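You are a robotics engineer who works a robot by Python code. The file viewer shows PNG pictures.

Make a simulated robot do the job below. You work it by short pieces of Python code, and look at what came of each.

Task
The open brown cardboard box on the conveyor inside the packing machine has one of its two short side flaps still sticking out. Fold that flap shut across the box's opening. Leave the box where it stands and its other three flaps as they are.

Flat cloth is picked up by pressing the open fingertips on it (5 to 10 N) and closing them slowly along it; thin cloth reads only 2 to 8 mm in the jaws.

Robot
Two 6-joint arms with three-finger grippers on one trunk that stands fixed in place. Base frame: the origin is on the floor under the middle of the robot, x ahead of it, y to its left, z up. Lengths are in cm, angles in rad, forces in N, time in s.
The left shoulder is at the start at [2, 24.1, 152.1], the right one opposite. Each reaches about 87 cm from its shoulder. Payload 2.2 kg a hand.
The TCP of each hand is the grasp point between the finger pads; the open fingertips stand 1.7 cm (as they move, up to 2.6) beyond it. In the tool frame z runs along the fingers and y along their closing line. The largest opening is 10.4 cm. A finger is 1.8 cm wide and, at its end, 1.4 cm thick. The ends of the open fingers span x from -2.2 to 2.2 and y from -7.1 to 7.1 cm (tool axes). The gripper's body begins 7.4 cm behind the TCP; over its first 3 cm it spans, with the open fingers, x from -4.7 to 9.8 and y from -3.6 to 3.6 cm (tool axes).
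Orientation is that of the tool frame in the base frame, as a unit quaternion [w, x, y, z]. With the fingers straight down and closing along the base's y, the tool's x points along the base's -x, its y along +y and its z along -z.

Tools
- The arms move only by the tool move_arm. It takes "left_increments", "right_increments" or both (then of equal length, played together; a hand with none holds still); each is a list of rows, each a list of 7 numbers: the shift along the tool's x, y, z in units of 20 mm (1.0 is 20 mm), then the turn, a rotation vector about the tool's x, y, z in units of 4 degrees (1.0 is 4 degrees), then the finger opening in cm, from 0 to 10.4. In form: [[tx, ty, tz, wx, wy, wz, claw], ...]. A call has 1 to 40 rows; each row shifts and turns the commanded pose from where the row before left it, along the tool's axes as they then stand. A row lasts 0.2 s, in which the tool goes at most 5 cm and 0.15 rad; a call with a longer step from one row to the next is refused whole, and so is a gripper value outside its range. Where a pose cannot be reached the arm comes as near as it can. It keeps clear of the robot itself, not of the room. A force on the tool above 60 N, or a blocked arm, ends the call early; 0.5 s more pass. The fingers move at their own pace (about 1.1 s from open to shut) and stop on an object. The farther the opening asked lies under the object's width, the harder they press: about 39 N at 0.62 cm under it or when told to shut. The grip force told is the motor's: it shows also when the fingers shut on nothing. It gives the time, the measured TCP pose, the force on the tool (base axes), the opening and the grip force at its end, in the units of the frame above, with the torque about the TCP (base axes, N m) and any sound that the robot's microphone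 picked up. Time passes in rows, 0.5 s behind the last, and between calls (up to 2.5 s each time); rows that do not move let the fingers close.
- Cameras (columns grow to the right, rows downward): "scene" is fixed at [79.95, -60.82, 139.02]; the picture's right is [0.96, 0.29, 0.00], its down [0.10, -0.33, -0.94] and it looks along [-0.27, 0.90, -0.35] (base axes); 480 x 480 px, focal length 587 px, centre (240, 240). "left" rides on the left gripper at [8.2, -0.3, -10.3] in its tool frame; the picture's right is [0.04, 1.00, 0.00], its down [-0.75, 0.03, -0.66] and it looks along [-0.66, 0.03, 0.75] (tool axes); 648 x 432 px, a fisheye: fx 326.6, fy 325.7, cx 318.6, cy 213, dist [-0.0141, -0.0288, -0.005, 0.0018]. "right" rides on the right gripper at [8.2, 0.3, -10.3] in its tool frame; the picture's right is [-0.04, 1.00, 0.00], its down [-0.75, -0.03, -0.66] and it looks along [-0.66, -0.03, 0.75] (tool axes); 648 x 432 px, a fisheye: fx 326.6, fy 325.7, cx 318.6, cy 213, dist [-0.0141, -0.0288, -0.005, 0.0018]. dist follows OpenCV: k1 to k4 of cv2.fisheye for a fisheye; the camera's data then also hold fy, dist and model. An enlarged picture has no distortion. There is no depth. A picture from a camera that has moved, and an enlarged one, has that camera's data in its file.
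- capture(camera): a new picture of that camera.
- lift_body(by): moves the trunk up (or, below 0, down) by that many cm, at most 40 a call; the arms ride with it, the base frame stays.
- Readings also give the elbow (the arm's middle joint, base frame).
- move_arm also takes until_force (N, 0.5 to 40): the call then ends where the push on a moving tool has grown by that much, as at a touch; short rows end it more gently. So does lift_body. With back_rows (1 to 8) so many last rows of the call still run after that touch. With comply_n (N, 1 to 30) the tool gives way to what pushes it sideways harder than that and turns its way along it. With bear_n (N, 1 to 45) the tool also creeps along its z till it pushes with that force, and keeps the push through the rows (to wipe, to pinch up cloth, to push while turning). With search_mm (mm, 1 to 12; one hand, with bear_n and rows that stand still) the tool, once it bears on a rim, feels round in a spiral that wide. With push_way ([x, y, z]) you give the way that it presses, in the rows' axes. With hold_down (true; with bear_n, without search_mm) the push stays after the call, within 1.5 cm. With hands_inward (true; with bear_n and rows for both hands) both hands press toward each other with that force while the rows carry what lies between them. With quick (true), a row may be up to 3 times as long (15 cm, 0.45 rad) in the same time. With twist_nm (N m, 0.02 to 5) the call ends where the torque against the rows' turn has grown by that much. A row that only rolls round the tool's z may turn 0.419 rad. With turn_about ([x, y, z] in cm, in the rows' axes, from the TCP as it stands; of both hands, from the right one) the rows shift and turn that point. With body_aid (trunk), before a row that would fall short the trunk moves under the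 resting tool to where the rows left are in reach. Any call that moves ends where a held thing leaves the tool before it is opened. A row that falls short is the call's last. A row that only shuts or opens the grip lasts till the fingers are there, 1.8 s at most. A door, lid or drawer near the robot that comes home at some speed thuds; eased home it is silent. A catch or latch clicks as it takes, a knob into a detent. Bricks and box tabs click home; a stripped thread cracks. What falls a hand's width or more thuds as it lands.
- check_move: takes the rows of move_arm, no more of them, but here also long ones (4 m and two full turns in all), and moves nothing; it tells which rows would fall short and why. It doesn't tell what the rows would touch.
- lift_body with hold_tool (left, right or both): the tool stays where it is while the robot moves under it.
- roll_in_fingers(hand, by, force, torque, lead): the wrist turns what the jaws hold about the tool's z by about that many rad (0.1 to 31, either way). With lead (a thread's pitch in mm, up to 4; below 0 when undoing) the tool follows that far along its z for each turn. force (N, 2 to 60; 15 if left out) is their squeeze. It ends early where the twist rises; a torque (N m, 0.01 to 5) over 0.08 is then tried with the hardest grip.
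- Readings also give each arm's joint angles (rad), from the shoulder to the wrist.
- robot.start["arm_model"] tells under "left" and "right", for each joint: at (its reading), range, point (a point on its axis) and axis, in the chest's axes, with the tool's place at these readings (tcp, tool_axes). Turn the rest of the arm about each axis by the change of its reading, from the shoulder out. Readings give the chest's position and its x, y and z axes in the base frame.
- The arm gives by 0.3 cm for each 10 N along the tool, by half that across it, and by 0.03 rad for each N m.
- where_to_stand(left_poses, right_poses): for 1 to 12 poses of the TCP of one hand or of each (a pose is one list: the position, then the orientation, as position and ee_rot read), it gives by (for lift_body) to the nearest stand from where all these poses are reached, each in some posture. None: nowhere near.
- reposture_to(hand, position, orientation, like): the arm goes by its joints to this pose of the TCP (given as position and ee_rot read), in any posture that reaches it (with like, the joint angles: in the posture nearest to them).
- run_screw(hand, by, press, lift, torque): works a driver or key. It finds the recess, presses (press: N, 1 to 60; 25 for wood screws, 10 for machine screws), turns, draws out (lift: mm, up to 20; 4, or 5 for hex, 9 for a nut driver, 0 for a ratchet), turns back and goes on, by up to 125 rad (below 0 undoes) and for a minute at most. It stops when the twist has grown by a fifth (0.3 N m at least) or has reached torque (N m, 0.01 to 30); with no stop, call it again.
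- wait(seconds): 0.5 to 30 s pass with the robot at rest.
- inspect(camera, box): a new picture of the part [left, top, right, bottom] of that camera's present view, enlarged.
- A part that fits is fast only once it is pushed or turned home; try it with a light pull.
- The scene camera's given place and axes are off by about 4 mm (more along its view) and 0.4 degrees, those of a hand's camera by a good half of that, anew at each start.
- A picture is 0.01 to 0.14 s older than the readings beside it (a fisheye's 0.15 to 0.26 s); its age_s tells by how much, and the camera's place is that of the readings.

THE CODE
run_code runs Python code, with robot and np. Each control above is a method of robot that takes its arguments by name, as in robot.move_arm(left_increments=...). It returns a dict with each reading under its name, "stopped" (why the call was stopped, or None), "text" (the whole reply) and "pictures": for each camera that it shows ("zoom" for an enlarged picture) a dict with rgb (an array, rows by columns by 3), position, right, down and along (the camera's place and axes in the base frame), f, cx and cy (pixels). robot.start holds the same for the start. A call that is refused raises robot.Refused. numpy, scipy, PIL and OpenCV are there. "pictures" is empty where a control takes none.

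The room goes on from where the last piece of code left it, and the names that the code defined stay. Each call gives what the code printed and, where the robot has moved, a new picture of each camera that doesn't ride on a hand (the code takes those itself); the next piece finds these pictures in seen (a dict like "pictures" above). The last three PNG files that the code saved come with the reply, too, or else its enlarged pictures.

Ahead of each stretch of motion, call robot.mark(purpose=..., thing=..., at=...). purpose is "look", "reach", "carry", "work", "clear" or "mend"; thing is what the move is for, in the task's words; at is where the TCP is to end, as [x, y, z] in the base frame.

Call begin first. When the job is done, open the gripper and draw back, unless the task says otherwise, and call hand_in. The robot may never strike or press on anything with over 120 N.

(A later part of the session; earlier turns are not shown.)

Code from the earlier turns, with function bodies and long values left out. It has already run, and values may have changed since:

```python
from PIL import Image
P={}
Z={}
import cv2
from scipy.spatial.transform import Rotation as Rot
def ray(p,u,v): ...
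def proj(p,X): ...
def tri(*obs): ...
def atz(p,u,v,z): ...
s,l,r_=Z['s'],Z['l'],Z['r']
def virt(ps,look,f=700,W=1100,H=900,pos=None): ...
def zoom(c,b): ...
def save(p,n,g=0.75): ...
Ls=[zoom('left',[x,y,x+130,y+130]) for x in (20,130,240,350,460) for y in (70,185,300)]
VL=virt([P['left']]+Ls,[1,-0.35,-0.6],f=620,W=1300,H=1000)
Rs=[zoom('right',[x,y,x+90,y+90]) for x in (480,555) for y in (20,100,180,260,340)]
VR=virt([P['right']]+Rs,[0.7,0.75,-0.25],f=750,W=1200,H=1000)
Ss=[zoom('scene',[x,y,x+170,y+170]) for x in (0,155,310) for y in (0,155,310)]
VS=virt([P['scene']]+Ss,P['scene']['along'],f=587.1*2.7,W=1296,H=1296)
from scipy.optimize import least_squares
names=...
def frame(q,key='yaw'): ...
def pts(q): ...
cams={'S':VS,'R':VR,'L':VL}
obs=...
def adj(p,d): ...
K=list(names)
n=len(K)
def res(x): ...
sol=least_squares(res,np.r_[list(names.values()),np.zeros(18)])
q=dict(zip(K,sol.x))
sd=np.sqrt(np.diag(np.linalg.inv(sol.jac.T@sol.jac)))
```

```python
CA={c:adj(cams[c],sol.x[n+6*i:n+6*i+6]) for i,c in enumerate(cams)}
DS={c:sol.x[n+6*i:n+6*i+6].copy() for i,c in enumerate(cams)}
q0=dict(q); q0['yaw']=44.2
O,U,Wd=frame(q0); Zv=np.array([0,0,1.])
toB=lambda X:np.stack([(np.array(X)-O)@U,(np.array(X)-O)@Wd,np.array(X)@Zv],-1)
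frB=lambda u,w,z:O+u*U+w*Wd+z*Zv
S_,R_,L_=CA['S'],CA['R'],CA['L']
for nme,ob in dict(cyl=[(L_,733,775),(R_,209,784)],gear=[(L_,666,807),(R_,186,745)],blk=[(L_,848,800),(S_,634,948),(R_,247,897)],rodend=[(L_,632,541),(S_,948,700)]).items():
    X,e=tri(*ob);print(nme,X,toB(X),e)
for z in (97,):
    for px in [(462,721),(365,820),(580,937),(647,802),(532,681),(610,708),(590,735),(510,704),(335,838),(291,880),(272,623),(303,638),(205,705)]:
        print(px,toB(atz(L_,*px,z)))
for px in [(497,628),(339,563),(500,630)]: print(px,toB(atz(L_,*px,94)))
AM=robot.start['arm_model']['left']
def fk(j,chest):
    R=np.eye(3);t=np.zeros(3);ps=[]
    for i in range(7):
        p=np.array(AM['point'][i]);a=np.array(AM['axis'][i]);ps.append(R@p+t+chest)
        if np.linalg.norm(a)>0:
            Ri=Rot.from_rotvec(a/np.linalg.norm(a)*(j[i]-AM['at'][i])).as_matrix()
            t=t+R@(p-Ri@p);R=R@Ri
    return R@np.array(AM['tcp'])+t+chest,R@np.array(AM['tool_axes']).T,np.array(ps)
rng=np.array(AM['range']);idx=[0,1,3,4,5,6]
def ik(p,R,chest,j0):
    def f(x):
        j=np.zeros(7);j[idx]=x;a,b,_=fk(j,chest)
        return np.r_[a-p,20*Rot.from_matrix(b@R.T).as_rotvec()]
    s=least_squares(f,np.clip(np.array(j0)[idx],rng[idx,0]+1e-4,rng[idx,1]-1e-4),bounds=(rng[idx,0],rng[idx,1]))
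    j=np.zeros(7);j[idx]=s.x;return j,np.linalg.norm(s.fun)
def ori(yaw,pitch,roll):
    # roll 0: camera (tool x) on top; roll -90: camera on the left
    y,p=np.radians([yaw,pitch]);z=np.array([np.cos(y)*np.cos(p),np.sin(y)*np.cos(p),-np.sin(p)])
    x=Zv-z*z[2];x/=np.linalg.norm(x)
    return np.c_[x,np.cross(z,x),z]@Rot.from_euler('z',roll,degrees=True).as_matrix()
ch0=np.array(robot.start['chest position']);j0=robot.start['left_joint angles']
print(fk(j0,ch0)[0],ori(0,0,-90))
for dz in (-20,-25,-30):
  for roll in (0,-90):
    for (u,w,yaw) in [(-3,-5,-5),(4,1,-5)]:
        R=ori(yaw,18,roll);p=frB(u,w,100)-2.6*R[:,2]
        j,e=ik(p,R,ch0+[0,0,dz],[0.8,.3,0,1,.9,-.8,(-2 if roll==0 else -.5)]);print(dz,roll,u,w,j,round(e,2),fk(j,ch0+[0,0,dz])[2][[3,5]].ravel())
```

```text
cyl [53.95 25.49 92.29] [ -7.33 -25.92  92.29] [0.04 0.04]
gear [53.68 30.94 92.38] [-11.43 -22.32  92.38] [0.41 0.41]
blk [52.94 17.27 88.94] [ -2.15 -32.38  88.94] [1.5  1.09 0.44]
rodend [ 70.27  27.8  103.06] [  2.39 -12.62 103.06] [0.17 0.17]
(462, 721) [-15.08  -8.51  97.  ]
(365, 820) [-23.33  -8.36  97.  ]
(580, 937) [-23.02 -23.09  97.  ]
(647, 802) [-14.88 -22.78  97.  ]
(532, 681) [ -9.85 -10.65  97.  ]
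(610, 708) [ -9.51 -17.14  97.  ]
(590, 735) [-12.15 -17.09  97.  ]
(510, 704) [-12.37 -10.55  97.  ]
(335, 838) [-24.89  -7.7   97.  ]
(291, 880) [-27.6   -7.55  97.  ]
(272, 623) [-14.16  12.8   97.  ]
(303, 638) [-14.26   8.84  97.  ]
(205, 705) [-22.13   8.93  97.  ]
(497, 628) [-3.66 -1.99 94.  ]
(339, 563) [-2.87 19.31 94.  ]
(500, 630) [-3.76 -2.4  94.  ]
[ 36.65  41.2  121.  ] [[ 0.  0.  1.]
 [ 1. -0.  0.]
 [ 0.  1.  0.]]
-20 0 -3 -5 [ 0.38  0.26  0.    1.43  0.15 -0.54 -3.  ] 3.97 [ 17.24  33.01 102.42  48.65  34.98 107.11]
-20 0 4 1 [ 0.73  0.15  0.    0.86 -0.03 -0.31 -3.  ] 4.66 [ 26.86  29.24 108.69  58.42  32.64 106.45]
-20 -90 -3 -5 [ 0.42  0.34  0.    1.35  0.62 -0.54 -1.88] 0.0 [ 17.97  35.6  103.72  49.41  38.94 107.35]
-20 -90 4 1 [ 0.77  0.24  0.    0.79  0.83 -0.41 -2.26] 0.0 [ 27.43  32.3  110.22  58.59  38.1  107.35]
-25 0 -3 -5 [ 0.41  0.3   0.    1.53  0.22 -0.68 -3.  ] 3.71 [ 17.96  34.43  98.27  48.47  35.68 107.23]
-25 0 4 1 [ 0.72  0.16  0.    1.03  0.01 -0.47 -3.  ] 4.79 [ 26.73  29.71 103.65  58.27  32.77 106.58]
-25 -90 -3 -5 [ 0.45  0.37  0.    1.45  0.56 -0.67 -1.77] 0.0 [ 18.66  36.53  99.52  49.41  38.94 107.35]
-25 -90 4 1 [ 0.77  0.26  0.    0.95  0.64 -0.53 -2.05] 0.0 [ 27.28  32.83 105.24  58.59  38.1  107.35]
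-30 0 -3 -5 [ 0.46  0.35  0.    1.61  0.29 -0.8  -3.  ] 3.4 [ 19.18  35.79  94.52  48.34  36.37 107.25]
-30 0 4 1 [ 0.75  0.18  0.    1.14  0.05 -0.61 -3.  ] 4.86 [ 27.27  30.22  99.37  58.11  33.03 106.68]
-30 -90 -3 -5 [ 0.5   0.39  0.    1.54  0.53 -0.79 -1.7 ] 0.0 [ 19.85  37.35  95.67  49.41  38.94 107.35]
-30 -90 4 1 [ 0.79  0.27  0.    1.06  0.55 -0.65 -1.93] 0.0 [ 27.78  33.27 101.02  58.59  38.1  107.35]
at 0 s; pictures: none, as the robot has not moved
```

```python
quat=lambda R:list(np.roll(Rot.from_matrix(R).as_quat(),1))
toR=lambda qq:Rot.from_quat(np.roll(qq,-1)).as_matrix()
Rw=ori(-45.8+28,12,-90)
def tcp_for(u,w,z=99.6,R=None):
    R=Rw if R is None else R
    return frB(u,w,z)-2.6*R[:,2]-2.2*R[:,0]
way=[(-7,-6),(-1,-4.4),(3,-3),(4.3,0),(4.2,2)]
print(robot.where_to_stand(left_poses=[[float(v) for v in list(tcp_for(*c))+quat(Rw)] for c in way])['text'])
for dz in (-16,-20,-24):
    for c in way:
        j,e=ik(tcp_for(*c),Rw,ch0+[0,0,dz],[0.5,.3,0,1.3,.9,-.8,-2]);print(dz,c,tcp_for(*c),j,round(e,2),fk(j,ch0+[0,0,dz])[2][[3,5]].ravel())
for nme,ob in dict(lab14=[(L_,248,686),(S_,921,587)],counter=[(L_,961,953),(S_,419,968)],screws=[(R_,601,866),(S_,1166,1273)]).items():
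    X,e=tri(*ob);print(nme,X,toB(X),e)
```

```text
by: -60.0
-16 (-7, -6) [ 65.37  37.83 100.14] [ 0.31  0.43  0.    1.23  1.53 -0.49 -2.73] 0.0 [ 14.41  38.57 107.31  45.61  44.16 104.54]
-16 (-1, -4.4) [ 70.7   34.64 100.14] [ 0.49  0.32  0.    1.02  1.48 -0.5  -2.83] 0.0 [ 19.97  34.96 108.68  50.94  40.97 104.54]
-16 (3, -3) [ 74.5   32.75 100.14] [ 0.64  0.26  0.    0.8   1.55 -0.49 -3.  ] 0.0 [ 24.24  32.9  111.18  54.74  39.08 104.55]
-16 (4.3, 0) [ 77.55  33.91 100.14] [ 0.76  0.25  0.    0.63  1.52 -0.49 -3.  ] 1.35 [ 27.23  32.67 114.12  57.24  39.48 106.02]
-16 (4.2, 2) [ 78.92  35.38 100.14] [ 0.82  0.26  0.    0.55  1.5  -0.49 -3.  ] 2.27 [ 28.38  32.97 115.65  58.07  40.34 106.87]
-20 (-7, -6) [ 65.37  37.83 100.14] [ 0.3   0.47  0.    1.35  1.36 -0.52 -2.5 ] 0.0 [ 14.11  39.73 103.79  45.61  44.16 104.54]
-20 (-1, -4.4) [ 70.7   34.64 100.14] [ 0.47  0.34  0.    1.16  1.29 -0.53 -2.58] 0.0 [ 19.55  35.75 104.74  50.94  40.97 104.54]
-20 (3, -3) [ 74.5   32.75 100.14] [ 0.61  0.28  0.    0.97  1.32 -0.52 -2.71] 0.0 [ 23.49  33.5  106.75  54.74  39.08 104.54]
-20 (4.3, 0) [ 77.55  33.91 100.14] [ 0.77  0.27  0.    0.69  1.5  -0.52 -2.96] 0.0 [ 27.32  33.24 110.46  57.79  40.24 104.55]
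-20 (4.2, 2) [ 78.92  35.38 100.14] [ 0.84  0.28  0.    0.57  1.52 -0.53 -3.  ] 0.72 [ 28.77  33.53 112.41  58.8   41.26 105.28]
-24 (-7, -6) [ 65.37  37.83 100.14] [ 0.31  0.51  0.    1.45  1.22 -0.56 -2.3 ] 0.0 [ 14.22  40.89 100.51  45.61  44.16 104.54]
-24 (-1, -4.4) [ 70.7   34.64 100.14] [ 0.48  0.37  0.    1.27  1.14 -0.58 -2.38] 0.0 [ 19.62  36.53 101.12  50.94  40.97 104.54]
-24 (3, -3) [ 74.5   32.75 100.14] [ 0.61  0.29  0.    1.09  1.14 -0.57 -2.49] 0.0 [ 23.36  34.08 102.86  54.74  39.08 104.54]
-24 (4.3, 0) [ 77.55  33.91 100.14] [ 0.75  0.28  0.    0.86  1.28 -0.56 -2.69] 0.0 [ 26.67  33.77 105.94  57.79  40.24 104.54]
-24 (4.2, 2) [ 78.92  35.38 100.14] [ 0.84  0.29  0.    0.69  1.41 -0.56 -2.85] 0.0 [ 28.5   34.07 108.31  59.16  41.71 104.54]
lab14 [ 64.8   55.87 101.04] [-21.54   3.03 101.04] [0. 0.]
counter [40.93 15.29 86.78] [ -9.1  -42.37  86.78] [0.09 0.09]
screws [86.43 22.78 69.19] [17.26 -4.53 69.19] [0.03 0.03]
at 0 s; pictures: scene
```

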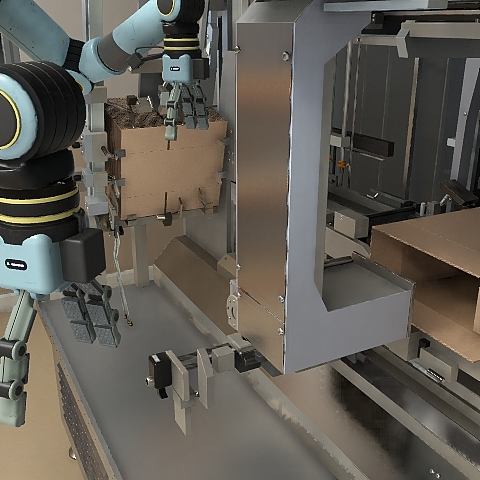

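```python
def wts(ps):
    r=robot.where_to_stand(left_poses=[[float(v) for v in list(p)+quat(R)] for p,R in ps]); return r['text']
for c in way: print(c,wts([(tcp_for(*c),Rw)]))
for al,pi,ro in [(28,20,-90),(28,28,-90),(35,15,-90),(35,25,-90),(42,15,-90),(42,25,-90),(40,20,0),(40,20,-60),(30,20,-120)]:
    R=ori(-45.8+al,pi,ro)
    print(al,pi,ro,[wts([(tcp_for(*c,R=R),R)]) for c in way[3:]])
for nme,ob in dict(kink=[(L_,342,653),(S_,977,657)],kink2=[(L_,432,632),(S_,977,657)],blk14=[(L_,303,638),(S_,962,594)],blk14b=[(L_,272,623),(S_,997,587)]).items():
    X,e=tri(*ob);print(nme,X,toB(X),e)
save(zoom('scene',[315,170,415,270]),'a.png')
```

```text
(-7, -6) by: -30.0
(-1, -4.4) by: -30.0
(3, -3) by: -40.0
(4.3, 0) by: -50.0
(4.2, 2) by: -60.0
28 20 -90 ['by: -60.0', 'by: -60.0']
28 28 -90 ['by: -50.0', 'by: -50.0']
35 15 -90 ['by: -50.0', 'by: -60.0']
35 25 -90 ['by: -50.0', 'by: -50.0']
42 15 -90 ['by: -50.0', 'by: -50.0']
42 25 -90 ['by: -50.0', 'by: -50.0']
40 20 0 ['by: -50.0', 'by: -60.0']
40 20 -60 ['by: -50.0', 'by: -60.0']
30 20 -120 ['by: -50.0', 'by: -50.0']
kink [69.94 51.23 97.69] [-14.64   3.48  97.69] [0.2 0.2]
kink2 [69.89 44.86 99.13] [-10.1   -1.    99.13] [0.82 0.82]
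blk14 [ 68.16  52.93 101.6 ] [-17.1    3.39 101.6 ] [0.15 0.15]
blk14b [ 70.51  55.21 101.7 ] [-17.09   6.66 101.7 ] [0.12 0.12]
at 0 s; pictures: scene, a.png
```

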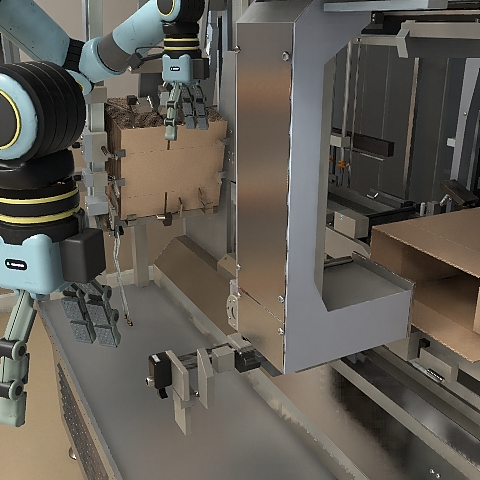

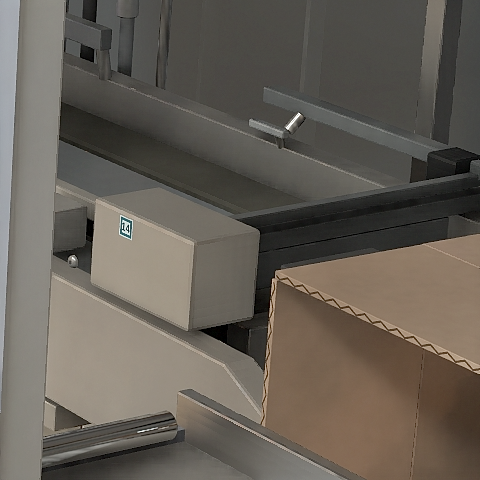

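```python
import time
t0=time.time()
R=ori(0,20,-90)
for z in (140,120,100,80):
    out=[]
    for x in (66,70,72,74,76,78,80,82,84,86,88):
        p=np.array([x,34,z]); t=wts([(p,R)])
        try:
            by=float(t.split(':')[1]); d=np.linalg.norm(p-21.2*R[:,2]-np.array([2.07,24.16,152.07+by]))
            out.append(f'{x}:{by:.0f}({d:.1f})')
        except Exception: out.append(f'{x}:{t}')
    print(z,' '.join(out),time.time()-t0)
```

```text
140 66:0(45.4) 70:0(49.2) 72:0(51.2) 74:0(53.2) 76:0(55.1) 78:0(57.1) 80:0(59.0) 82:0(61.0) 84:by: None 86:by: None 88:by: None 1.1418826580047607
120 66:0(51.5) 70:-10(51.2) 72:-10(53.1) 74:-20(53.2) 76:-30(55.1) 78:-30(57.1) 80:-30(59.1) 82:-30(61.0) 84:-30(63.0) 86:by: None 88:by: None 2.3046369552612305
100 66:-20(51.5) 70:-30(51.2) 72:-30(53.1) 74:-40(53.2) 76:-40(55.1) 78:-50(57.1) 80:-60(60.8) 82:-60(62.7) 84:-60(64.6) 86:-60(66.5) 88:-60(68.4) 3.4354937076568604
80 66:-40(51.5) 70:-40(54.9) 72:-50(53.1) 74:-50(55.0) 76:-50(56.9) 78:-60(57.1) 80:-60(59.0) 82:-60(61.0) 84:-70(63.0) 86:-70(65.0) 88:-70(66.9) 4.577685117721558
at 0 s; pictures: scene
```

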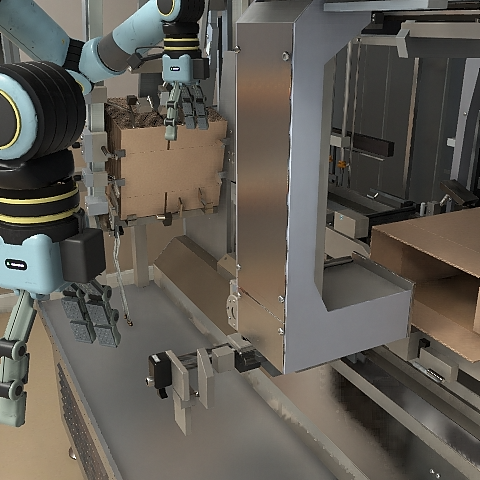

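```python
def rows_for(p,R,poses,claw):
    rows=[]
    for i,(p1,R1) in enumerate(poses):
        c=claw[i] if hasattr(claw,'__len__') else claw
        rows.append([float(v) for v in list(R.T@(p1-p)/2)+list(np.degrees(Rot.from_matrix(R.T@R1).as_rotvec())/4)+[c]]);p,R=p1,R1
    return rows
def path(p0,R0,p1,R1,N,bump=(0,0,0)):
    rv=Rot.from_matrix(R0.T@R1).as_rotvec();out=[]
    for i in range(1,N+1):
        t=i/N; s=0.4*t+0.6*(3*t*t-2*t**3)
        out.append((p0+(p1-p0)*s+np.array(bump)*4*s*(1-s),R0@Rot.from_rotvec(rv*s).as_matrix()))
    return out
Rw=ori(-45.8+28,14,-90)
DZ=-26
p0=np.array(robot.start['left_position'])+[0,0,DZ];R0=toR(robot.start['left_ee_rot'])
pre=tcp_for(-7,-6.5,100)
ps=path(p0,R0,pre,Rw,20,(0,0,4))+[(tcp_for(*c,99.4),Rw) for c in [(-4,-5),(-1,-4.4),(3,-3),(4.3,0),(4.2,2)]]
j=j0
for p,R in ps:
    j,e=ik(p,R,ch0+[0,0,DZ],j);pp=fk(j,ch0+[0,0,DZ])[2]
    print('tip',toB(p+2.6*R[:,2]),'cam',toB(p+R@[9,0,-10.3]),'wr',toB(pp[5]),'el',toB(pp[3]),j,round(e,2))
print(robot.check_move(left_increments=rows_for(p0,R0,ps,0))['text'])
```

```text
tip [-30.01 -26.89  92.76] cam [-36.66 -33.57 105.35] wr [-30.39 -27.81 116.54] el [-56.18 -41.49 103.88] [ 0.16  0.84  0.    2.06  0.93 -2.01  0.34] 0.11
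tip [-29.25 -26.19  93.44] cam [-36.34 -33.12 105.65] wr [-29.98 -28.26 117.12] el [-55.57 -41.45 103.56] [ 0.18  0.82  0.    2.07  0.88 -2.01  0.28] 0.19
tip [-28.33 -25.34  94.22] cam [-35.95 -32.53 105.95] wr [-29.46 -28.76 117.72] el [-54.71 -41.45 103.08] [ 0.2   0.79  0.    2.09  0.82 -2.01  0.21] 0.22
tip [-27.24 -24.35  95.08] cam [-35.5  -31.76 106.23] wr [-28.81 -29.3  118.28] el [-53.53 -41.53 102.41] [ 0.22  0.76  0.    2.1   0.74 -2.01  0.11] 0.15
tip [-26.01 -23.26  95.97] cam [-34.99 -30.81 106.45] wr [-28.09 -29.84 118.76] el [-52.16 -41.71 101.67] [ 0.25  0.71  0.    2.11  0.65 -2.   -0.  ] 0.0
tip [-24.66 -22.08  96.86] cam [-34.42 -29.67 106.6 ] wr [-27.65 -30.32 119.  ] el [-51.33 -41.91 101.17] [ 0.26  0.69  0.    2.12  0.58 -1.96 -0.12] 0.0
tip [-23.21 -20.85  97.72] cam [-33.78 -28.32 106.66] wr [-27.31 -30.7  119.01] el [-50.69 -42.17 100.72] [ 0.26  0.66  0.    2.13  0.52 -1.89 -0.23] 0.0
tip [-21.68 -19.58  98.51] cam [-33.07 -26.78 106.62] wr [-27.08 -30.91 118.75] el [-50.31 -42.49 100.34] [ 0.26  0.64  0.    2.13  0.46 -1.81 -0.35] 0.0
tip [-20.09 -18.31  99.22] cam [-32.28 -25.07 106.5 ] wr [-26.95 -30.9  118.22] el [-50.17 -42.82 100.02] [ 0.25  0.63  0.    2.13  0.43 -1.71 -0.46] 0.0
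tip [-18.46 -17.04  99.81] cam [-31.41 -23.2  106.29] wr [-26.9  -30.65 117.43] el [-50.23 -43.15  99.77] [ 0.24  0.62  0.    2.11  0.41 -1.59 -0.57] 0.0
tip [-16.83 -15.81 100.28] cam [-30.45 -21.22 106.01] wr [-26.91 -30.12 116.42] el [-50.39 -43.46  99.58] [ 0.23  0.62  0.    2.09  0.4  -1.45 -0.68] 0.0
tip [-15.22 -14.63 100.62] cam [-29.4  -19.17 105.69] wr [-26.96 -29.33 115.22] el [-50.53 -43.72  99.42] [ 0.22  0.62  0.    2.05  0.41 -1.31 -0.8 ] 0.0
tip [-13.65 -13.52 100.83] cam [-28.29 -17.1  105.33] wr [-27.   -28.29 113.89] el [-50.56 -43.92  99.28] [ 0.21  0.61  0.    2.    0.43 -1.17 -0.92] 0.0
tip [-12.16 -12.48 100.92] cam [-27.14 -15.07 104.95] wr [-27.02 -27.04 112.49] el [-50.39 -44.03  99.15] [ 0.21  0.61  0.    1.94  0.48 -1.04 -1.06] 0.0
tip [-10.76 -11.53 100.89] cam [-25.97 -13.14 104.58] wr [-27.   -25.65 111.08] el [-50.   -44.04  99.03] [ 0.22  0.6   0.    1.87  0.54 -0.91 -1.22] 0.0
tip [ -9.48 -10.69 100.78] cam [-24.81 -11.34 104.21] wr [-26.93 -24.19 109.72] el [-49.42 -43.96  98.94] [ 0.23  0.58  0.    1.8   0.63 -0.81 -1.4 ] 0.0
tip [ -8.34  -9.95 100.61] cam [-23.72  -9.73 103.87] wr [-26.81 -22.75 108.47] el [-48.69 -43.78  98.89] [ 0.26  0.57  0.    1.73  0.75 -0.73 -1.6 ] 0.0
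tip [ -7.36  -9.32 100.4 ] cam [-22.73  -8.34 103.57] wr [-26.66 -21.39 107.36] el [-47.89 -43.54  98.9 ] [ 0.28  0.56  0.    1.65  0.87 -0.67 -1.8 ] 0.0
tip [ -6.56  -8.82 100.18] cam [-21.89  -7.21 103.32] wr [-26.51 -20.22 106.44] el [-47.13 -43.27  98.97] [ 0.3   0.54  0.    1.59  0.99 -0.64 -1.98] 0.0
tip [ -5.97  -8.44 100.  ] cam [-21.24  -6.37 103.12] wr [-26.36 -19.3  105.75] el [-46.48 -43.03  99.05] [ 0.33  0.53  0.    1.54  1.09 -0.63 -2.12] 0.0
tip [-2.97 -6.94 99.4 ] cam [-18.24  -4.87 102.52] wr [-23.36 -17.8  105.15] el [-42.47 -42.53  99.16] [ 0.42  0.45  0.    1.41  1.08 -0.64 -2.21] 0.0
tip [ 0.03 -6.34 99.4 ] cam [-15.24  -4.27 102.52] wr [-20.36 -17.2  105.15] el [-39.14 -42.28  99.58] [ 0.5   0.38  0.    1.32  1.03 -0.65 -2.25] 0.0
tip [ 4.03 -4.94 99.4 ] cam [-11.24  -2.87 102.52] wr [-16.36 -15.8  105.15] el [-34.78 -41.45 101.24] [ 0.62  0.3   0.    1.15  1.02 -0.63 -2.34] 0.0
tip [ 5.33 -1.94 99.4 ] cam [ -9.94   0.13 102.52] wr [-15.06 -12.8  105.15] el [-32.39 -39.47 104.16] [ 0.75  0.29  0.    0.92  1.13 -0.61 -2.52] 0.0
tip [ 5.23  0.06 99.4 ] cam [-10.04   2.13 102.52] wr [-15.16 -10.8  105.15] el [-31.47 -38.1  106.29] [ 0.83  0.3   0.    0.77  1.23 -0.6  -2.65] 0.0
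every row is in reach
at 0 s; pictures: scene
```

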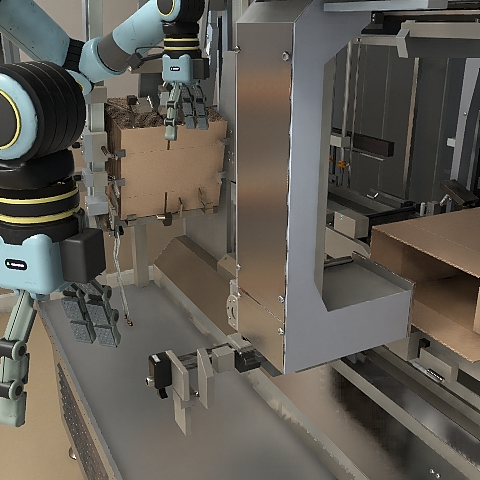

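```python
X,e=tri((L_,978,624),(adj(P['right'],DS['R']),250,188));print('table corner',X,toB(X),e)
zt=X[2]
for px in [(372,778),(402,772),(100,815),(325,1290),(352,878)]: print(px,atz(S_,*px,zt),toB(atz(S_,*px,zt)))
um=toB(atz(S_,372,778,zt))[0]
def atu(p,a,b,u):
    o,d=ray(p,a,b);return o+d*(u-(o-O)@U)/(d@U)
def atw(p,a,b,w):
    o,d=ray(p,a,b);return o+d*(w-(o-O)@Wd)/(d@Wd)
for uu in (um,um+10):
  for px in [(328,350),(328,595),(612,327),(240,580),(200,393)]: print(round(uu),px,atu(S_,*px,uu),toB(atu(S_,*px,uu)))
print(proj(S_,[8.6,49.7,129.8]),proj(S_,[8.6,49.7,103.8]))
for uu in (um,um+10,um+20): print(proj(P['left'],atu(S_,590,555,uu)),proj(P['left'],atu(S_,612,327,uu)))
V=virt([P['left']]+[zoom('left',[x,y,x+110,y+110]) for x in (440,535) for y in (0,90)],[-0.0,1,-0.9],f=600,W=1000,H=800);save(V,'a.png');VL2=V
```

```text
table corner [ 89.39 -42.28  58.48] [ 65.96 -47.77  58.48] [0.01 0.01]
(372, 778) [-4.05 94.15 58.48] [-96.99 -19.64  58.48]
(402, 772) [-1.37 96.79 58.48] [-97.01 -15.88  58.48]
(100, 815) [-29.14  75.85  58.48] [-101.36  -50.39   58.48]
(325, 1290) [31.5  16.47 58.48] [-16.52 -48.31  58.48]
(352, 878) [ 5.33 70.94 58.48] [-73.82 -29.1   58.48]
-97 (328, 350) [ -5.25  92.99 109.8 ] [-96.99 -21.31 109.8 ]
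-97 (328, 595) [-6.69 91.59 82.15] [-96.99 -23.32  82.15]
-97 (612, 327) [ 19.2  116.76 109.88] [-96.99  12.79 109.88]
-97 (240, 580) [-13.66  84.81  85.35] [-96.99 -33.04  85.35]
-97 (200, 393) [-15.32  83.2  106.36] [-96.99 -35.36 106.36]
-87 (328, 350) [ -0.24  83.91 111.51] [-86.99 -24.05 111.51]
-87 (328, 595) [-1.6  82.59 85.48] [-86.99 -25.94  85.48]
-87 (612, 327) [ 22.76 106.28 111.58] [-86.99   8.04 111.58]
-87 (240, 580) [-8.16 76.21 88.5 ] [-86.99 -35.09  88.5 ]
-87 (200, 393) [ -9.72  74.69 108.27] [-86.99 -37.27 108.27]
[200.65 189.14] [231.66 515.2 ]
[638.9   48.11] [698.67 121.74]
[628.88  49.46] [695.93 127.56]
[614.66  51.87] [691.08 135.73]
at 0 s; pictures: a.png
```

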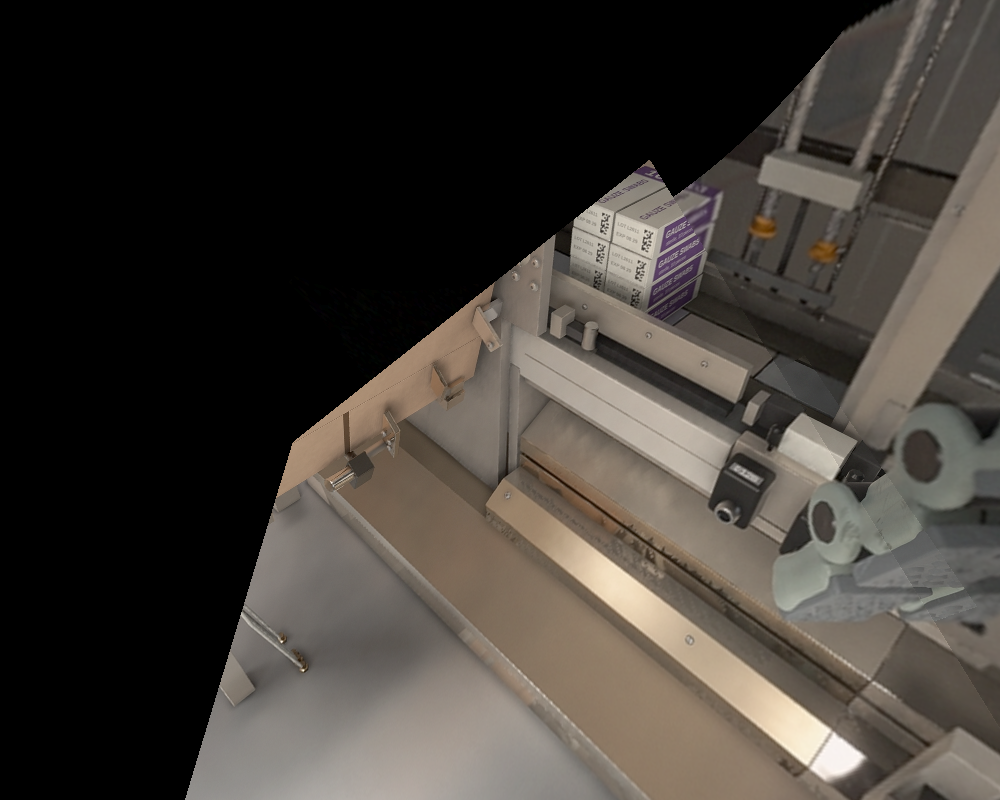

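```python
L2=adj(VL2,DS['L'])
for nme,ob in dict(hose=[(L2,303,667),(S_,353,877)],blk=[(L2,360,467),(S_,453,592)],post=[(L2,238,706),(S_,372,778)]).items():
    X,e=tri(*ob);print(nme,X,toB(X),e)
um=toB(tri((L2,360,467),(S_,453,592))[0])[0]
for px in [(328,350),(328,595),(240,580),(200,393)]: print(px,atu(S_,*px,um),toB(atu(S_,*px,um)))
```

```text
hose [ 4.12 73.83 56.92] [-76.73 -27.95  56.92] [0.25 0.25]
blk [15.23 78.47 88.79] [-72.31 -16.75  88.79] [0.23 0.23]
post [ 8.5  63.64 74.39] [-66.37 -31.91  74.39] [3.56 3.56]
(328, 350) [  7.1   70.58 114.01] [-72.31 -28.08 114.01]
(328, 595) [ 5.87 69.38 90.38] [-72.31 -29.79  90.38]
(240, 580) [-0.08 63.59 93.11] [-72.31 -38.1   93.11]
(200, 393) [ -1.5   62.21 111.07] [-72.31 -40.08 111.07]
at 0 s; pictures: none, as the robot has not moved
```

```python
robot.mark(purpose='reach',thing='short side flap of the box',at=[float(v) for v in pre])
r=robot.lift_body(by=-26);print(r['text']);last=r
pl=robot.capture(camera='left')['pictures']['left'];pr=robot.capture(camera='right')['pictures']['right']
VL3=virt([pl]+[zoom('left',[x,y,x+130,y+130]) for x in (130,240,350,460) for y in (130,240)],[1,-0.05,-0.45],f=650,W=1300,H=900); save(VL3,'vl.png')
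VR3=virt([pr]+[zoom('right',[x,y,x+90,y+90]) for x in (480,555) for y in (100,180,260,340)],[0.6,0.8,-0.1],f=750,W=1200,H=800); save(VR3,'vr.png')
```

```text
clock: 3.5
left_position: [36.64, 41.25, 94.96]
left_ee_rot: [0.002, 0.0, 1.0, -0.001]
left_ft_force: [0.1, -0.8, -0.2]
left_ft_torque: [0.0, -0.01, 0.0]
left_width: 10.4
left_grasp_force: 0.0
left_joint angles: [0.152, 0.897, 0.0, 2.07, 1.009, -1.977, 0.421]
left_elbow: [8.13, 50.93, 104.71]
right_position: [51.38, -24.04, 85.8]
right_ee_rot: [0.0, 0.0, 1.0, 0.0]
right_ft_force: [-0.1, 0.9, -0.3]
right_ft_torque: [0.0, 0.04, 0.01]
right_width: 10.39
right_grasp_force: 0.2
right_joint angles: [0.51, 0.0, 0.0, 1.515, 0.0, -1.991, 0.0]
right_elbow: [21.51, -24.01, 96.95]
trunk travel left (down, up): [-45.2, 28.9]
chest position: [0.99, 0.04, 125.93]
chest axes: [[0.9994, 0.0, -0.0344], [0.0, 1.0, -0.0002], [0.0344, 0.0002, 0.9994]]
at 4 s; pictures: scene, vl.png, vr.png
```

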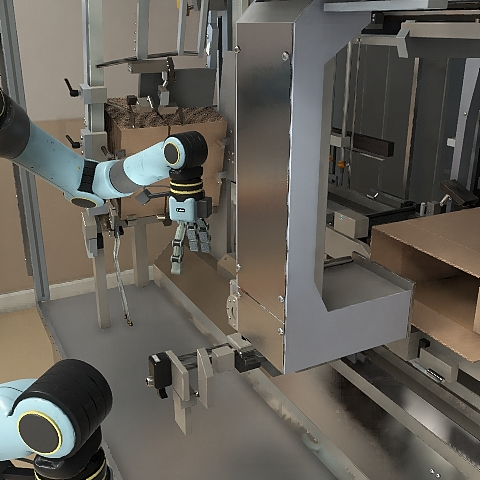

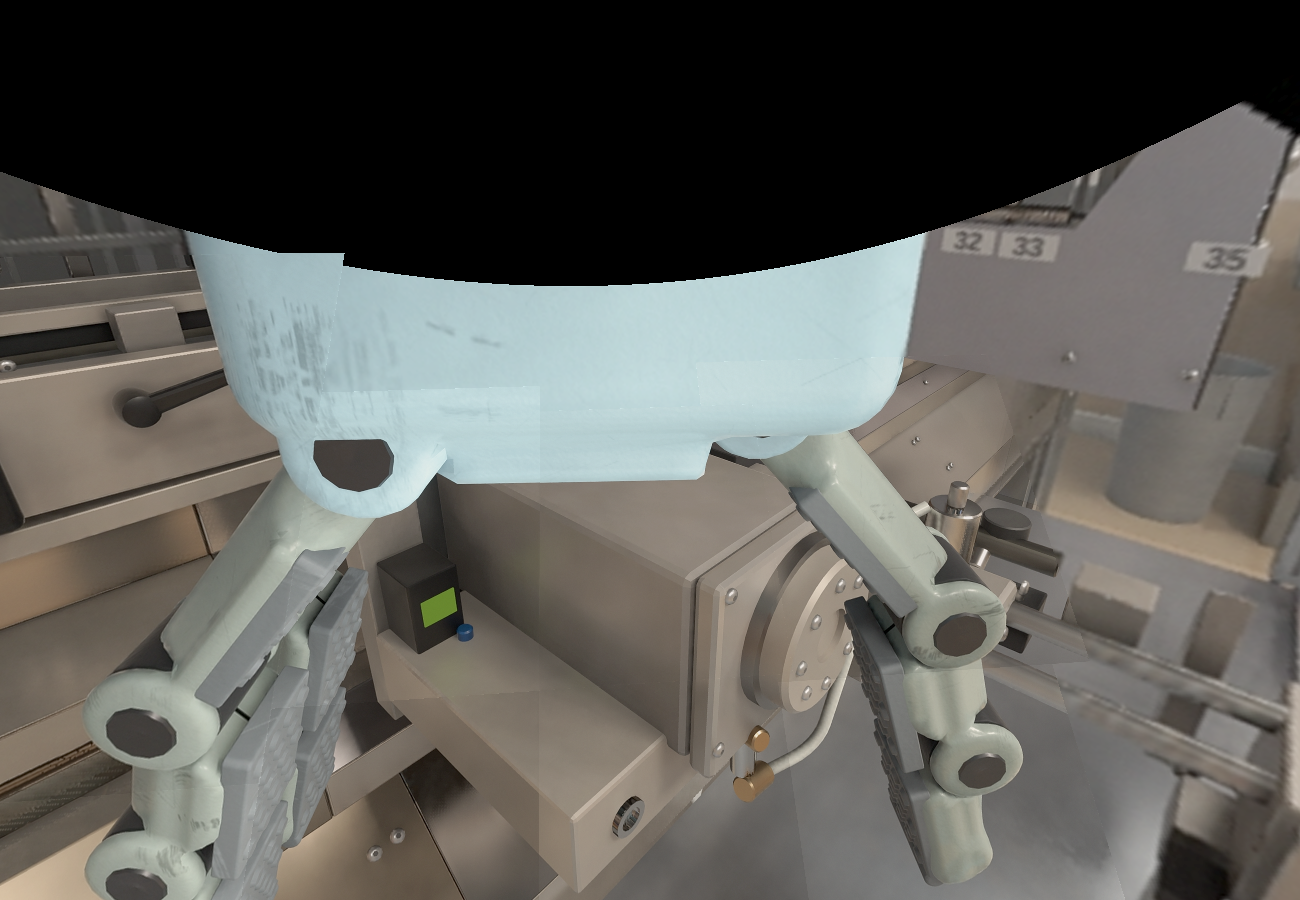

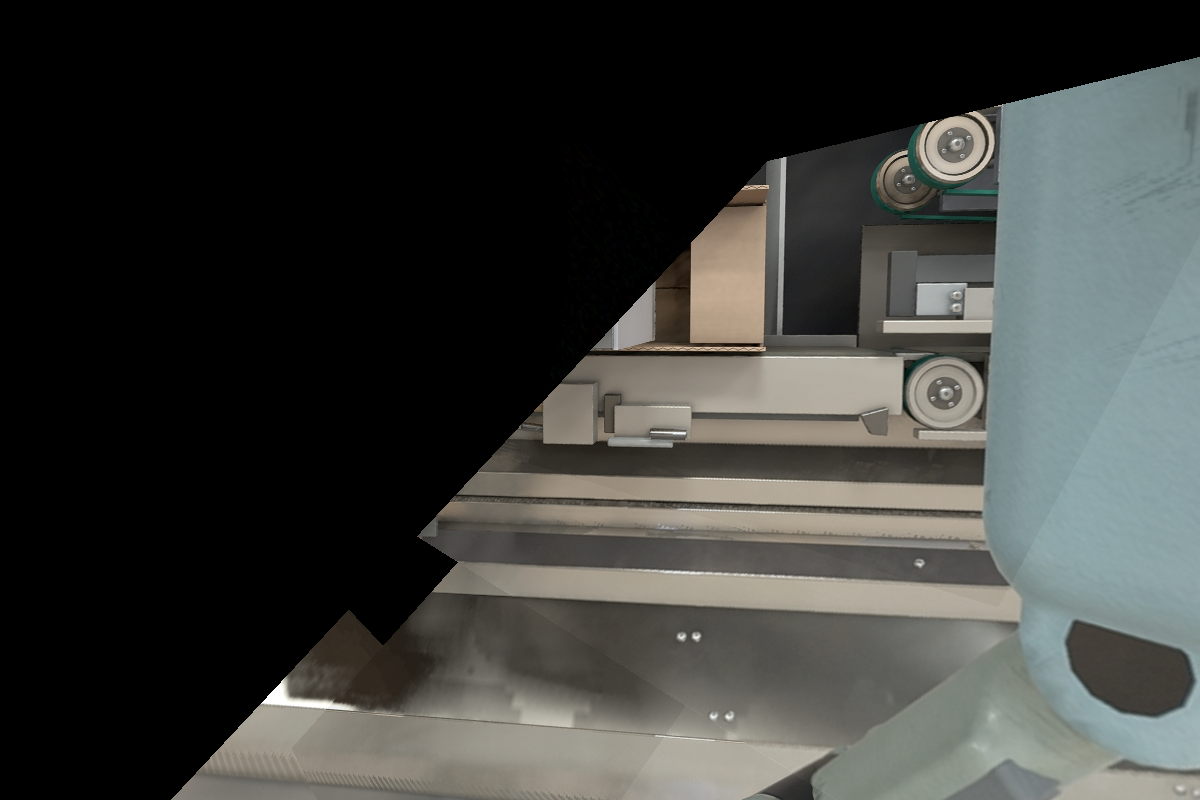

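```python
L3=adj(VL3,DS['L'])
for nme,ob in dict(gear=[(L_,580,937),(L3,688,580)],sens=[(L_,393,938),(L3,438,606)],sensb=[(L_,338,922),(L3,378,563)],cyl=[(L_,733,775),(L3,960,485)],cBL=[(L_,860,693),(L3,1196,408)]).items():
    X,e=tri(*ob);print(nme,X,toB(X),e)
ww=toB(tri((L_,338,922),(L3,378,563))[0])[1]
print('plate top',toB(atw(L_,305,887,ww)),toB(atw(L_,350,846,ww)))
p0=np.array(last['left_position']);R0=toR(last['left_ee_rot'])
pre=tcp_for(-6,-6,99.8)
ps=path(p0,R0,pre,Rw,20,(0,0,4.5))
rows=rows_for(p0,R0,ps,0)
print(np.abs(np.array(rows)).max(0),np.linalg.norm(np.array(rows)[:,3:6],axis=1).max()*np.radians(4))
print(robot.check_move(left_increments=rows)['text'])
```

```text
gear [47.5  38.39 91.94] [-21.07 -21.56  91.94] [0.01 0.01]
sens [54.58 49.7  85.82] [-24.24  -8.6   85.82] [0.08 0.08]
sensb [55.82 52.71 87.54] [-25.55  -5.61  87.54] [0.13 0.13]
cyl [54.12 25.32 92.03] [ -7.09 -25.92  92.03] [0.08 0.08]
cBL [55.37 14.12 95.1 ] [  1.81 -32.83  95.1 ] [0.08 0.08]
plate top [-26.49  -5.61  92.95] [-23.34  -5.61  92.47]
[0.92 0.49 0.78 0.83 1.13 1.46 0.  ] 0.14101600048075075
every row is in reach
at 4 s; pictures: scene
```

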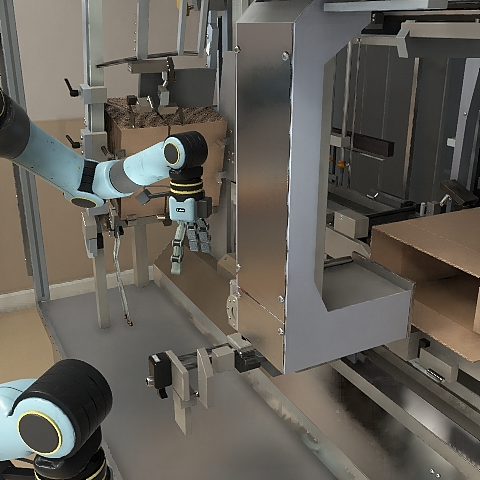

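```python
robot.mark(purpose='reach',thing='short side flap of the box',at=[float(v) for v in pre])
r=robot.move_arm(left_increments=rows);print(r['text']);last=r
pl=robot.capture(camera='left')['pictures']['left']
VL4=virt([pl]+[zoom('left',[x,y,x+170,y+170]) for x in (100,250,400) for y in (0,150)],pl['along']-0.3*pl['down'],f=700,W=1200,H=1100); save(VL4,'vl.png')
zs=zoom('scene',[310,170,480,340]);Image.fromarray(zs['rgb']).resize((960,960),Image.LANCZOS).save('a.png')
```

```text
clock: 8.0
left_position: [66.01, 36.99, 100.39]
left_ee_rot: [0.499, 0.637, 0.463, 0.361]
left_ft_force: [-0.7, -0.5, 0.2]
left_ft_torque: [-0.02, 0.0, 0.0]
left_width: 0.0
left_grasp_force: 27.7
left_joint angles: [0.363, 0.52, 0.0, 1.534, 1.08, -0.634, -2.128]
left_elbow: [15.38, 41.22, 98.8]
right_position: [51.48, -24.05, 85.79]
right_ee_rot: [0.0, 0.0, 1.0, 0.0]
right_ft_force: [0.2, -0.6, 0.1]
right_ft_torque: [-0.01, 0.03, -0.02]
right_width: 10.39
right_grasp_force: 0.1
right_joint angles: [0.51, 0.0, 0.0, 1.511, 0.0, -1.988, 0.0]
right_elbow: [21.11, -24.21, 97.12]
left joints allow a turn about the tool's z of: [0.873, -5.061]
trunk travel left (down, up): [-45.2, 28.9]
chest position: [0.9, -0.03, 126.01]
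chest axes: [[0.9994, 0.0, -0.0339], [0.0, 1.0, -0.0001], [0.0339, 0.0001, 0.9994]]
at 8 s; pictures: scene, vl.png, a.png
```

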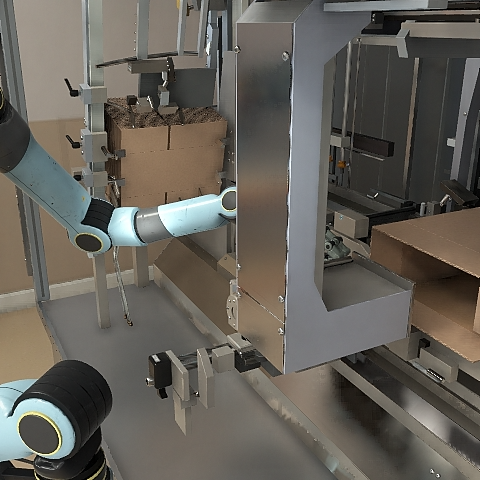

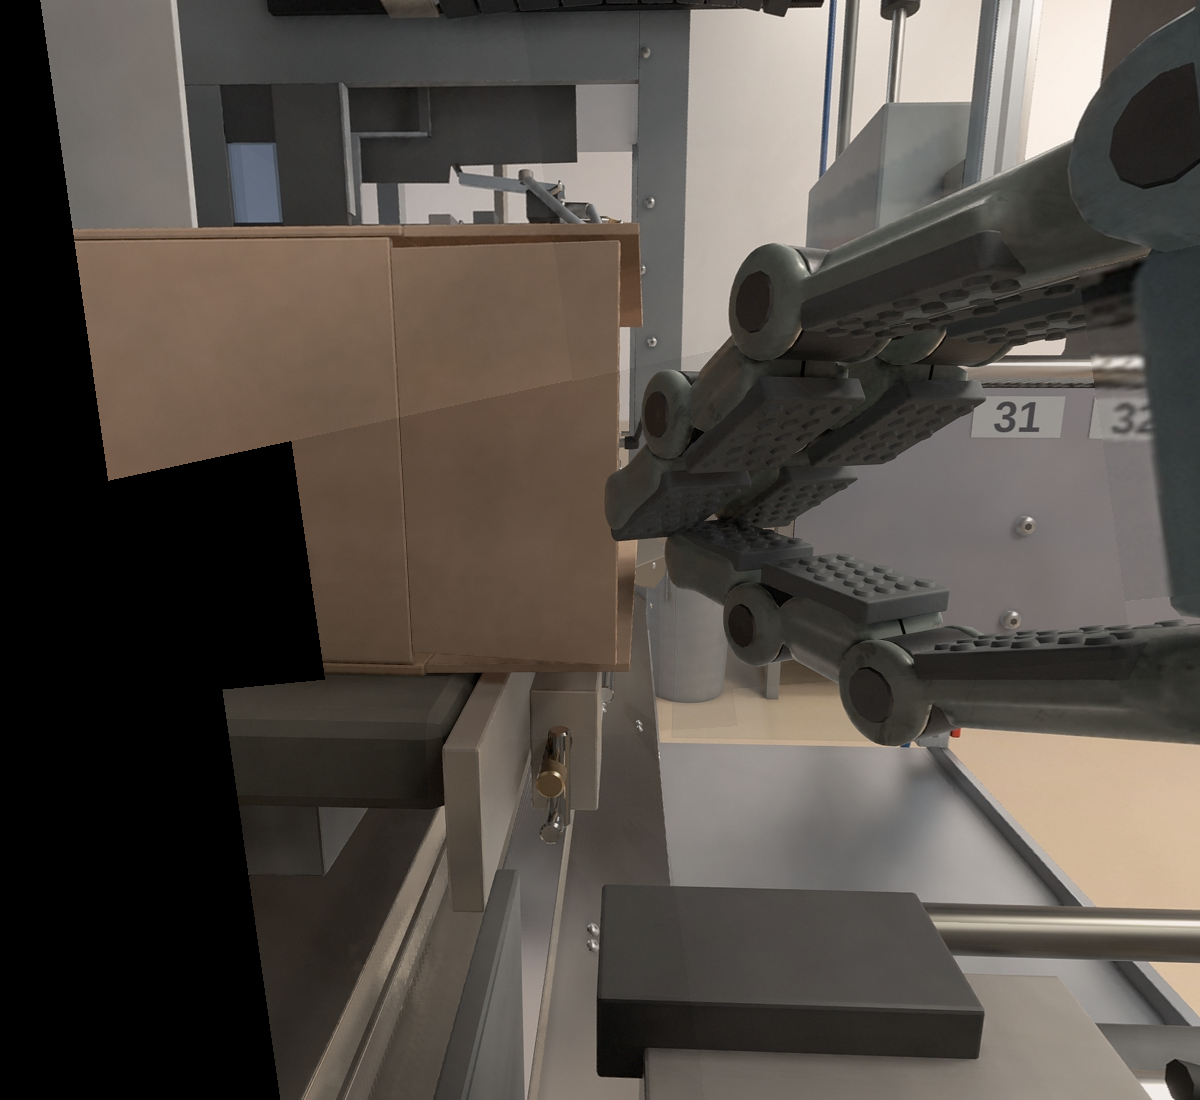

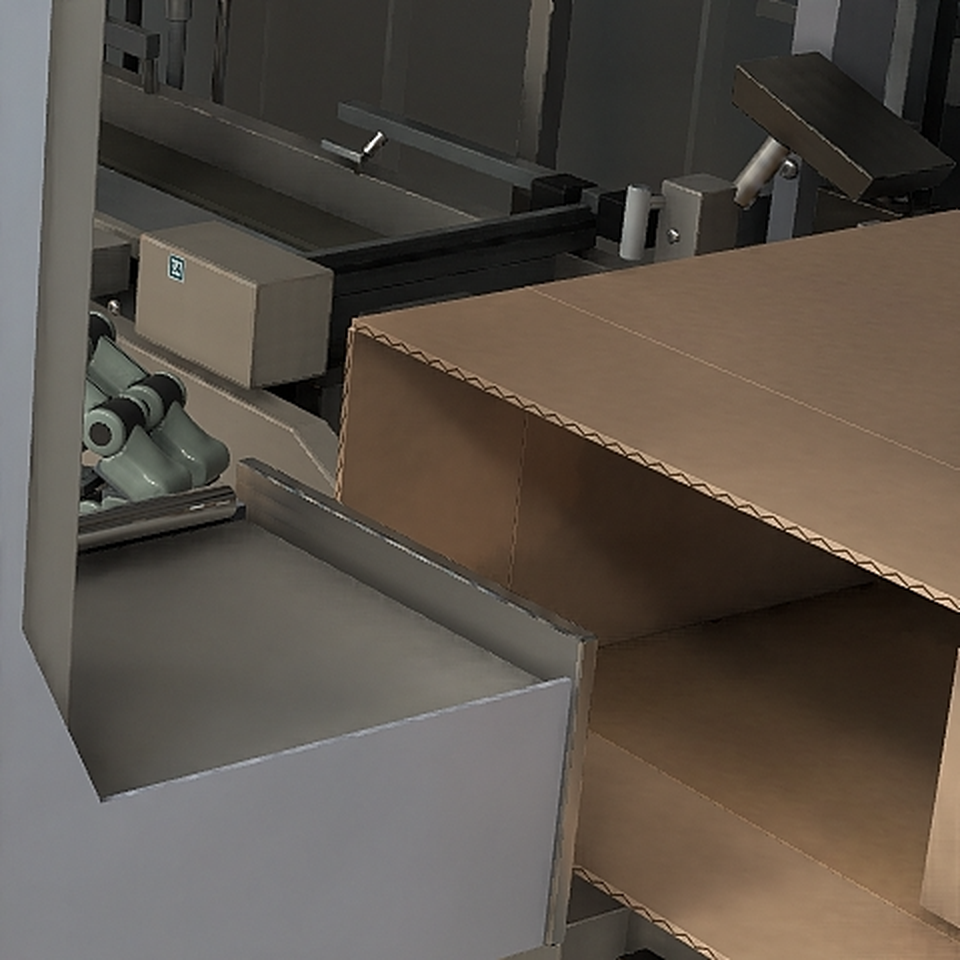

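```python
p1=np.array(last['left_position']);R1=toR(last['left_ee_rot'])
print('cam',toB(VL4['position']))
for nme,px,u in [('hT',(391,239),0),('hB',(412,664),0),('oT',(620,241),-.4),('oB',(616,664),-.4),('top',(638,224),0),('topunder',(638,236),0),('bot',(629,669),0)]:
    print(nme,toB(atu(VL4,*px,u)))
for nme,ob in dict(oB=[(VL,554,614),(VL4,616,664)],oT=[(VL,544,502),(VL4,620,241)],hB=[(VL,503,594),(VL4,412,664)],top=[(VL,555,495),(VL4,638,224)],top2=[(S_,1006,612),(VL4,638,224)],blk=[(VL,532,681),(VL4,603,886)],
     scr=[(VL,625,614),(VL4,1012,620)],scr2=[(VL,689,635),(VL4,1012,620)]).items():
    X,e=tri(*ob);print(nme,toB(X),e)
def attool(p,a,b,x):
    o,d=ray(p,a,b);o=R1.T@(o-p1);d=R1.T@d;return o+d*(x-o[0])/d[0]
for nme,px,x in [('tip',(614,538),2.2),('tipback',(606,490),2.1),('dk',(655,412),2.3),('dktop',(665,370),2.2),('uk',(753,302),2.3),('uktop',(770,243),2.1),('ltip',(668,545),.9),('lk',(868,695),1),('lkbot',(890,745),.8),('lbase',(1195,743),.8),('ubase',(1160,125),2.6),('ubasetop',(1170,30),2.4)]:
    t=attool(VL4,*px,x);print(nme,t,toB(p1+R1@t))
zsA=adj(zs,DS['S'])
print(2*proj(zsA,p1+R1@attool(VL4,614,538,2.2)))
print('plate',proj(VL4,frB(1.45,-11.19,103.96)),proj(VL4,frB(1.45,-11.19,98)))
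```

```text
cam [-19.85  -6.83 102.61]
hT [  0.    -0.18 106.96]
hB [-0.   -0.09 94.85]
oT [ -0.4   -6.36 106.76]
oB [-0.4  -6.31 95.13]
top [  0.    -6.82 107.26]
topunder [  0.    -6.83 106.96]
bot [ 0.   -6.69 94.83]
oB [-1.34 -6.52 95.25] [0.29 0.29]
oT [ -1.18  -6.49 106.49] [0.15 0.15]
hB [-1.1  -0.62 95.13] [0.22 0.22]
top [ -0.46  -7.02 106.99] [0.25 0.25]
top2 [  0.28  -6.84 107.26] [0.06 0.06]
blk [-5.08 -6.38 90.73] [0.51 0.51]
scr [ -3.28 -15.21  98.4 ] [0.95 0.95]
scr2 [  1.12 -18.6   95.83] [0.42 0.42]
tip [2.2  0.15 1.94] [ -6.49  -6.42 100.06]
tipback [2.1  1.13 2.29] [ -5.94  -6.24 100.93]
dk [ 2.3   2.08 -0.33] [ -8.08  -7.14 102.48]
dktop [ 2.2   2.69 -0.62] [ -8.15  -7.29 103.15]
uk [ 2.3   2.84 -3.12] [-10.32  -8.31 103.89]
uktop [ 2.1   3.53 -3.33] [-10.26  -8.5  104.61]
ltip [ 0.9  -0.09  2.15] [-5.76 -7.51 99.79]
lk [ 1.   -2.46 -3.02] [-10.75 -10.02  98.73]
lkbot [ 0.8  -3.16 -3.12] [-10.89 -10.32  98.07]
lbase [ 0.8  -2.43 -6.7 ] [-13.81 -11.85  99.64]
ubase [ 2.6   2.2  -7.81] [-14.62 -10.23 104.4 ]
ubasetop [ 2.4   2.85 -7.83] [-14.41 -10.35 105.04]
[211.21 468.31]
plate [787.11 356.53] [776.55 556.95]
at 8 s; pictures: none, as the robot has not moved
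```

```python
CT=np.array([2.1,0.6,2.2]);H=np.array([0.0,-0.15])
def tc(u,w,z=100.5,R=None):
    R=Rw if R is None else R
    return frB(u,w,z)-R@CT
def arc(th):
    r=np.interp(th,[20,90],[4.9,4.5]);t=np.radians(th);return H+r*np.array([np.sin(t),-np.cos(t)])
def cur(): return np.array(last['left_position']),toR(last['left_ee_rot'])
def look():
    pl=robot.capture(camera='left')['pictures']['left']
    V=virt([pl]+[zoom('left',[x,y,x+170,y+170]) for x in (100,250,400) for y in (0,150)],pl['along']-0.3*pl['down'],f=600,W=1100,H=1100); save(V,'vl.png')
    z=zoom('scene',[310,170,480,340]);Image.fromarray(z['rgb']).resize((960,960),Image.LANCZOS).save('a.png')
    p,R=cur();print('contact corner',toB(p+R@CT),'cam',toB(V['position']))
    return V,z
cs=[(-5.2,-6),(-4,-5.6),(-2.8,-5.3),(-1.7,-5.1)]+[arc(t) for t in range(-8,57,8)]
ps=[(tc(*c),Rw) for c in cs]
robot.mark(purpose='work',thing='short side flap of the box',at=[float(v) for v in tc(*arc(92))])
r=robot.move_arm(left_increments=rows_for(*cur(),ps,0),until_force=8);print(r['text']);last=r
VL5,zs5=look()
```

```text
clock: 13.0
left_position: [75.69, 32.34, 100.49]
left_ee_rot: [0.497, 0.637, 0.464, 0.362]
left_ft_force: [0.5, -0.1, -0.1]
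left_ft_torque: [0.0, -0.05, 0.0]
left_width: 0.0
left_grasp_force: 27.9
left_joint angles: [0.668, 0.293, 0.0, 1.148, 0.995, -0.639, -2.327]
left_elbow: [24.6, 34.08, 101.24]
right_position: [51.48, -24.06, 85.78]
right_ee_rot: [0.0, 0.0, 1.0, 0.0]
right_ft_force: [0.1, 0.1, 0.5]
right_ft_torque: [0.01, 0.02, 0.02]
right_width: 10.39
right_grasp_force: 0.1
right_joint angles: [0.51, 0.0, 0.0, 1.511, 0.0, -1.988, 0.0]
right_elbow: [21.11, -24.21, 97.12]
left joints allow a turn about the tool's z of: [0.698, -5.236]
trunk travel left (down, up): [-45.2, 28.9]
chest position: [0.92, -0.04, 126.01]
chest axes: [[0.9994, 0.0, -0.034], [0.0, 1.0, -0.0001], [0.034, 0.0001, 0.9994]]
contact corner [  3.94  -2.64 100.54] cam [ -9.83  -3.13 102.67]
at 13 s; pictures: scene, vl.png, a.png
```

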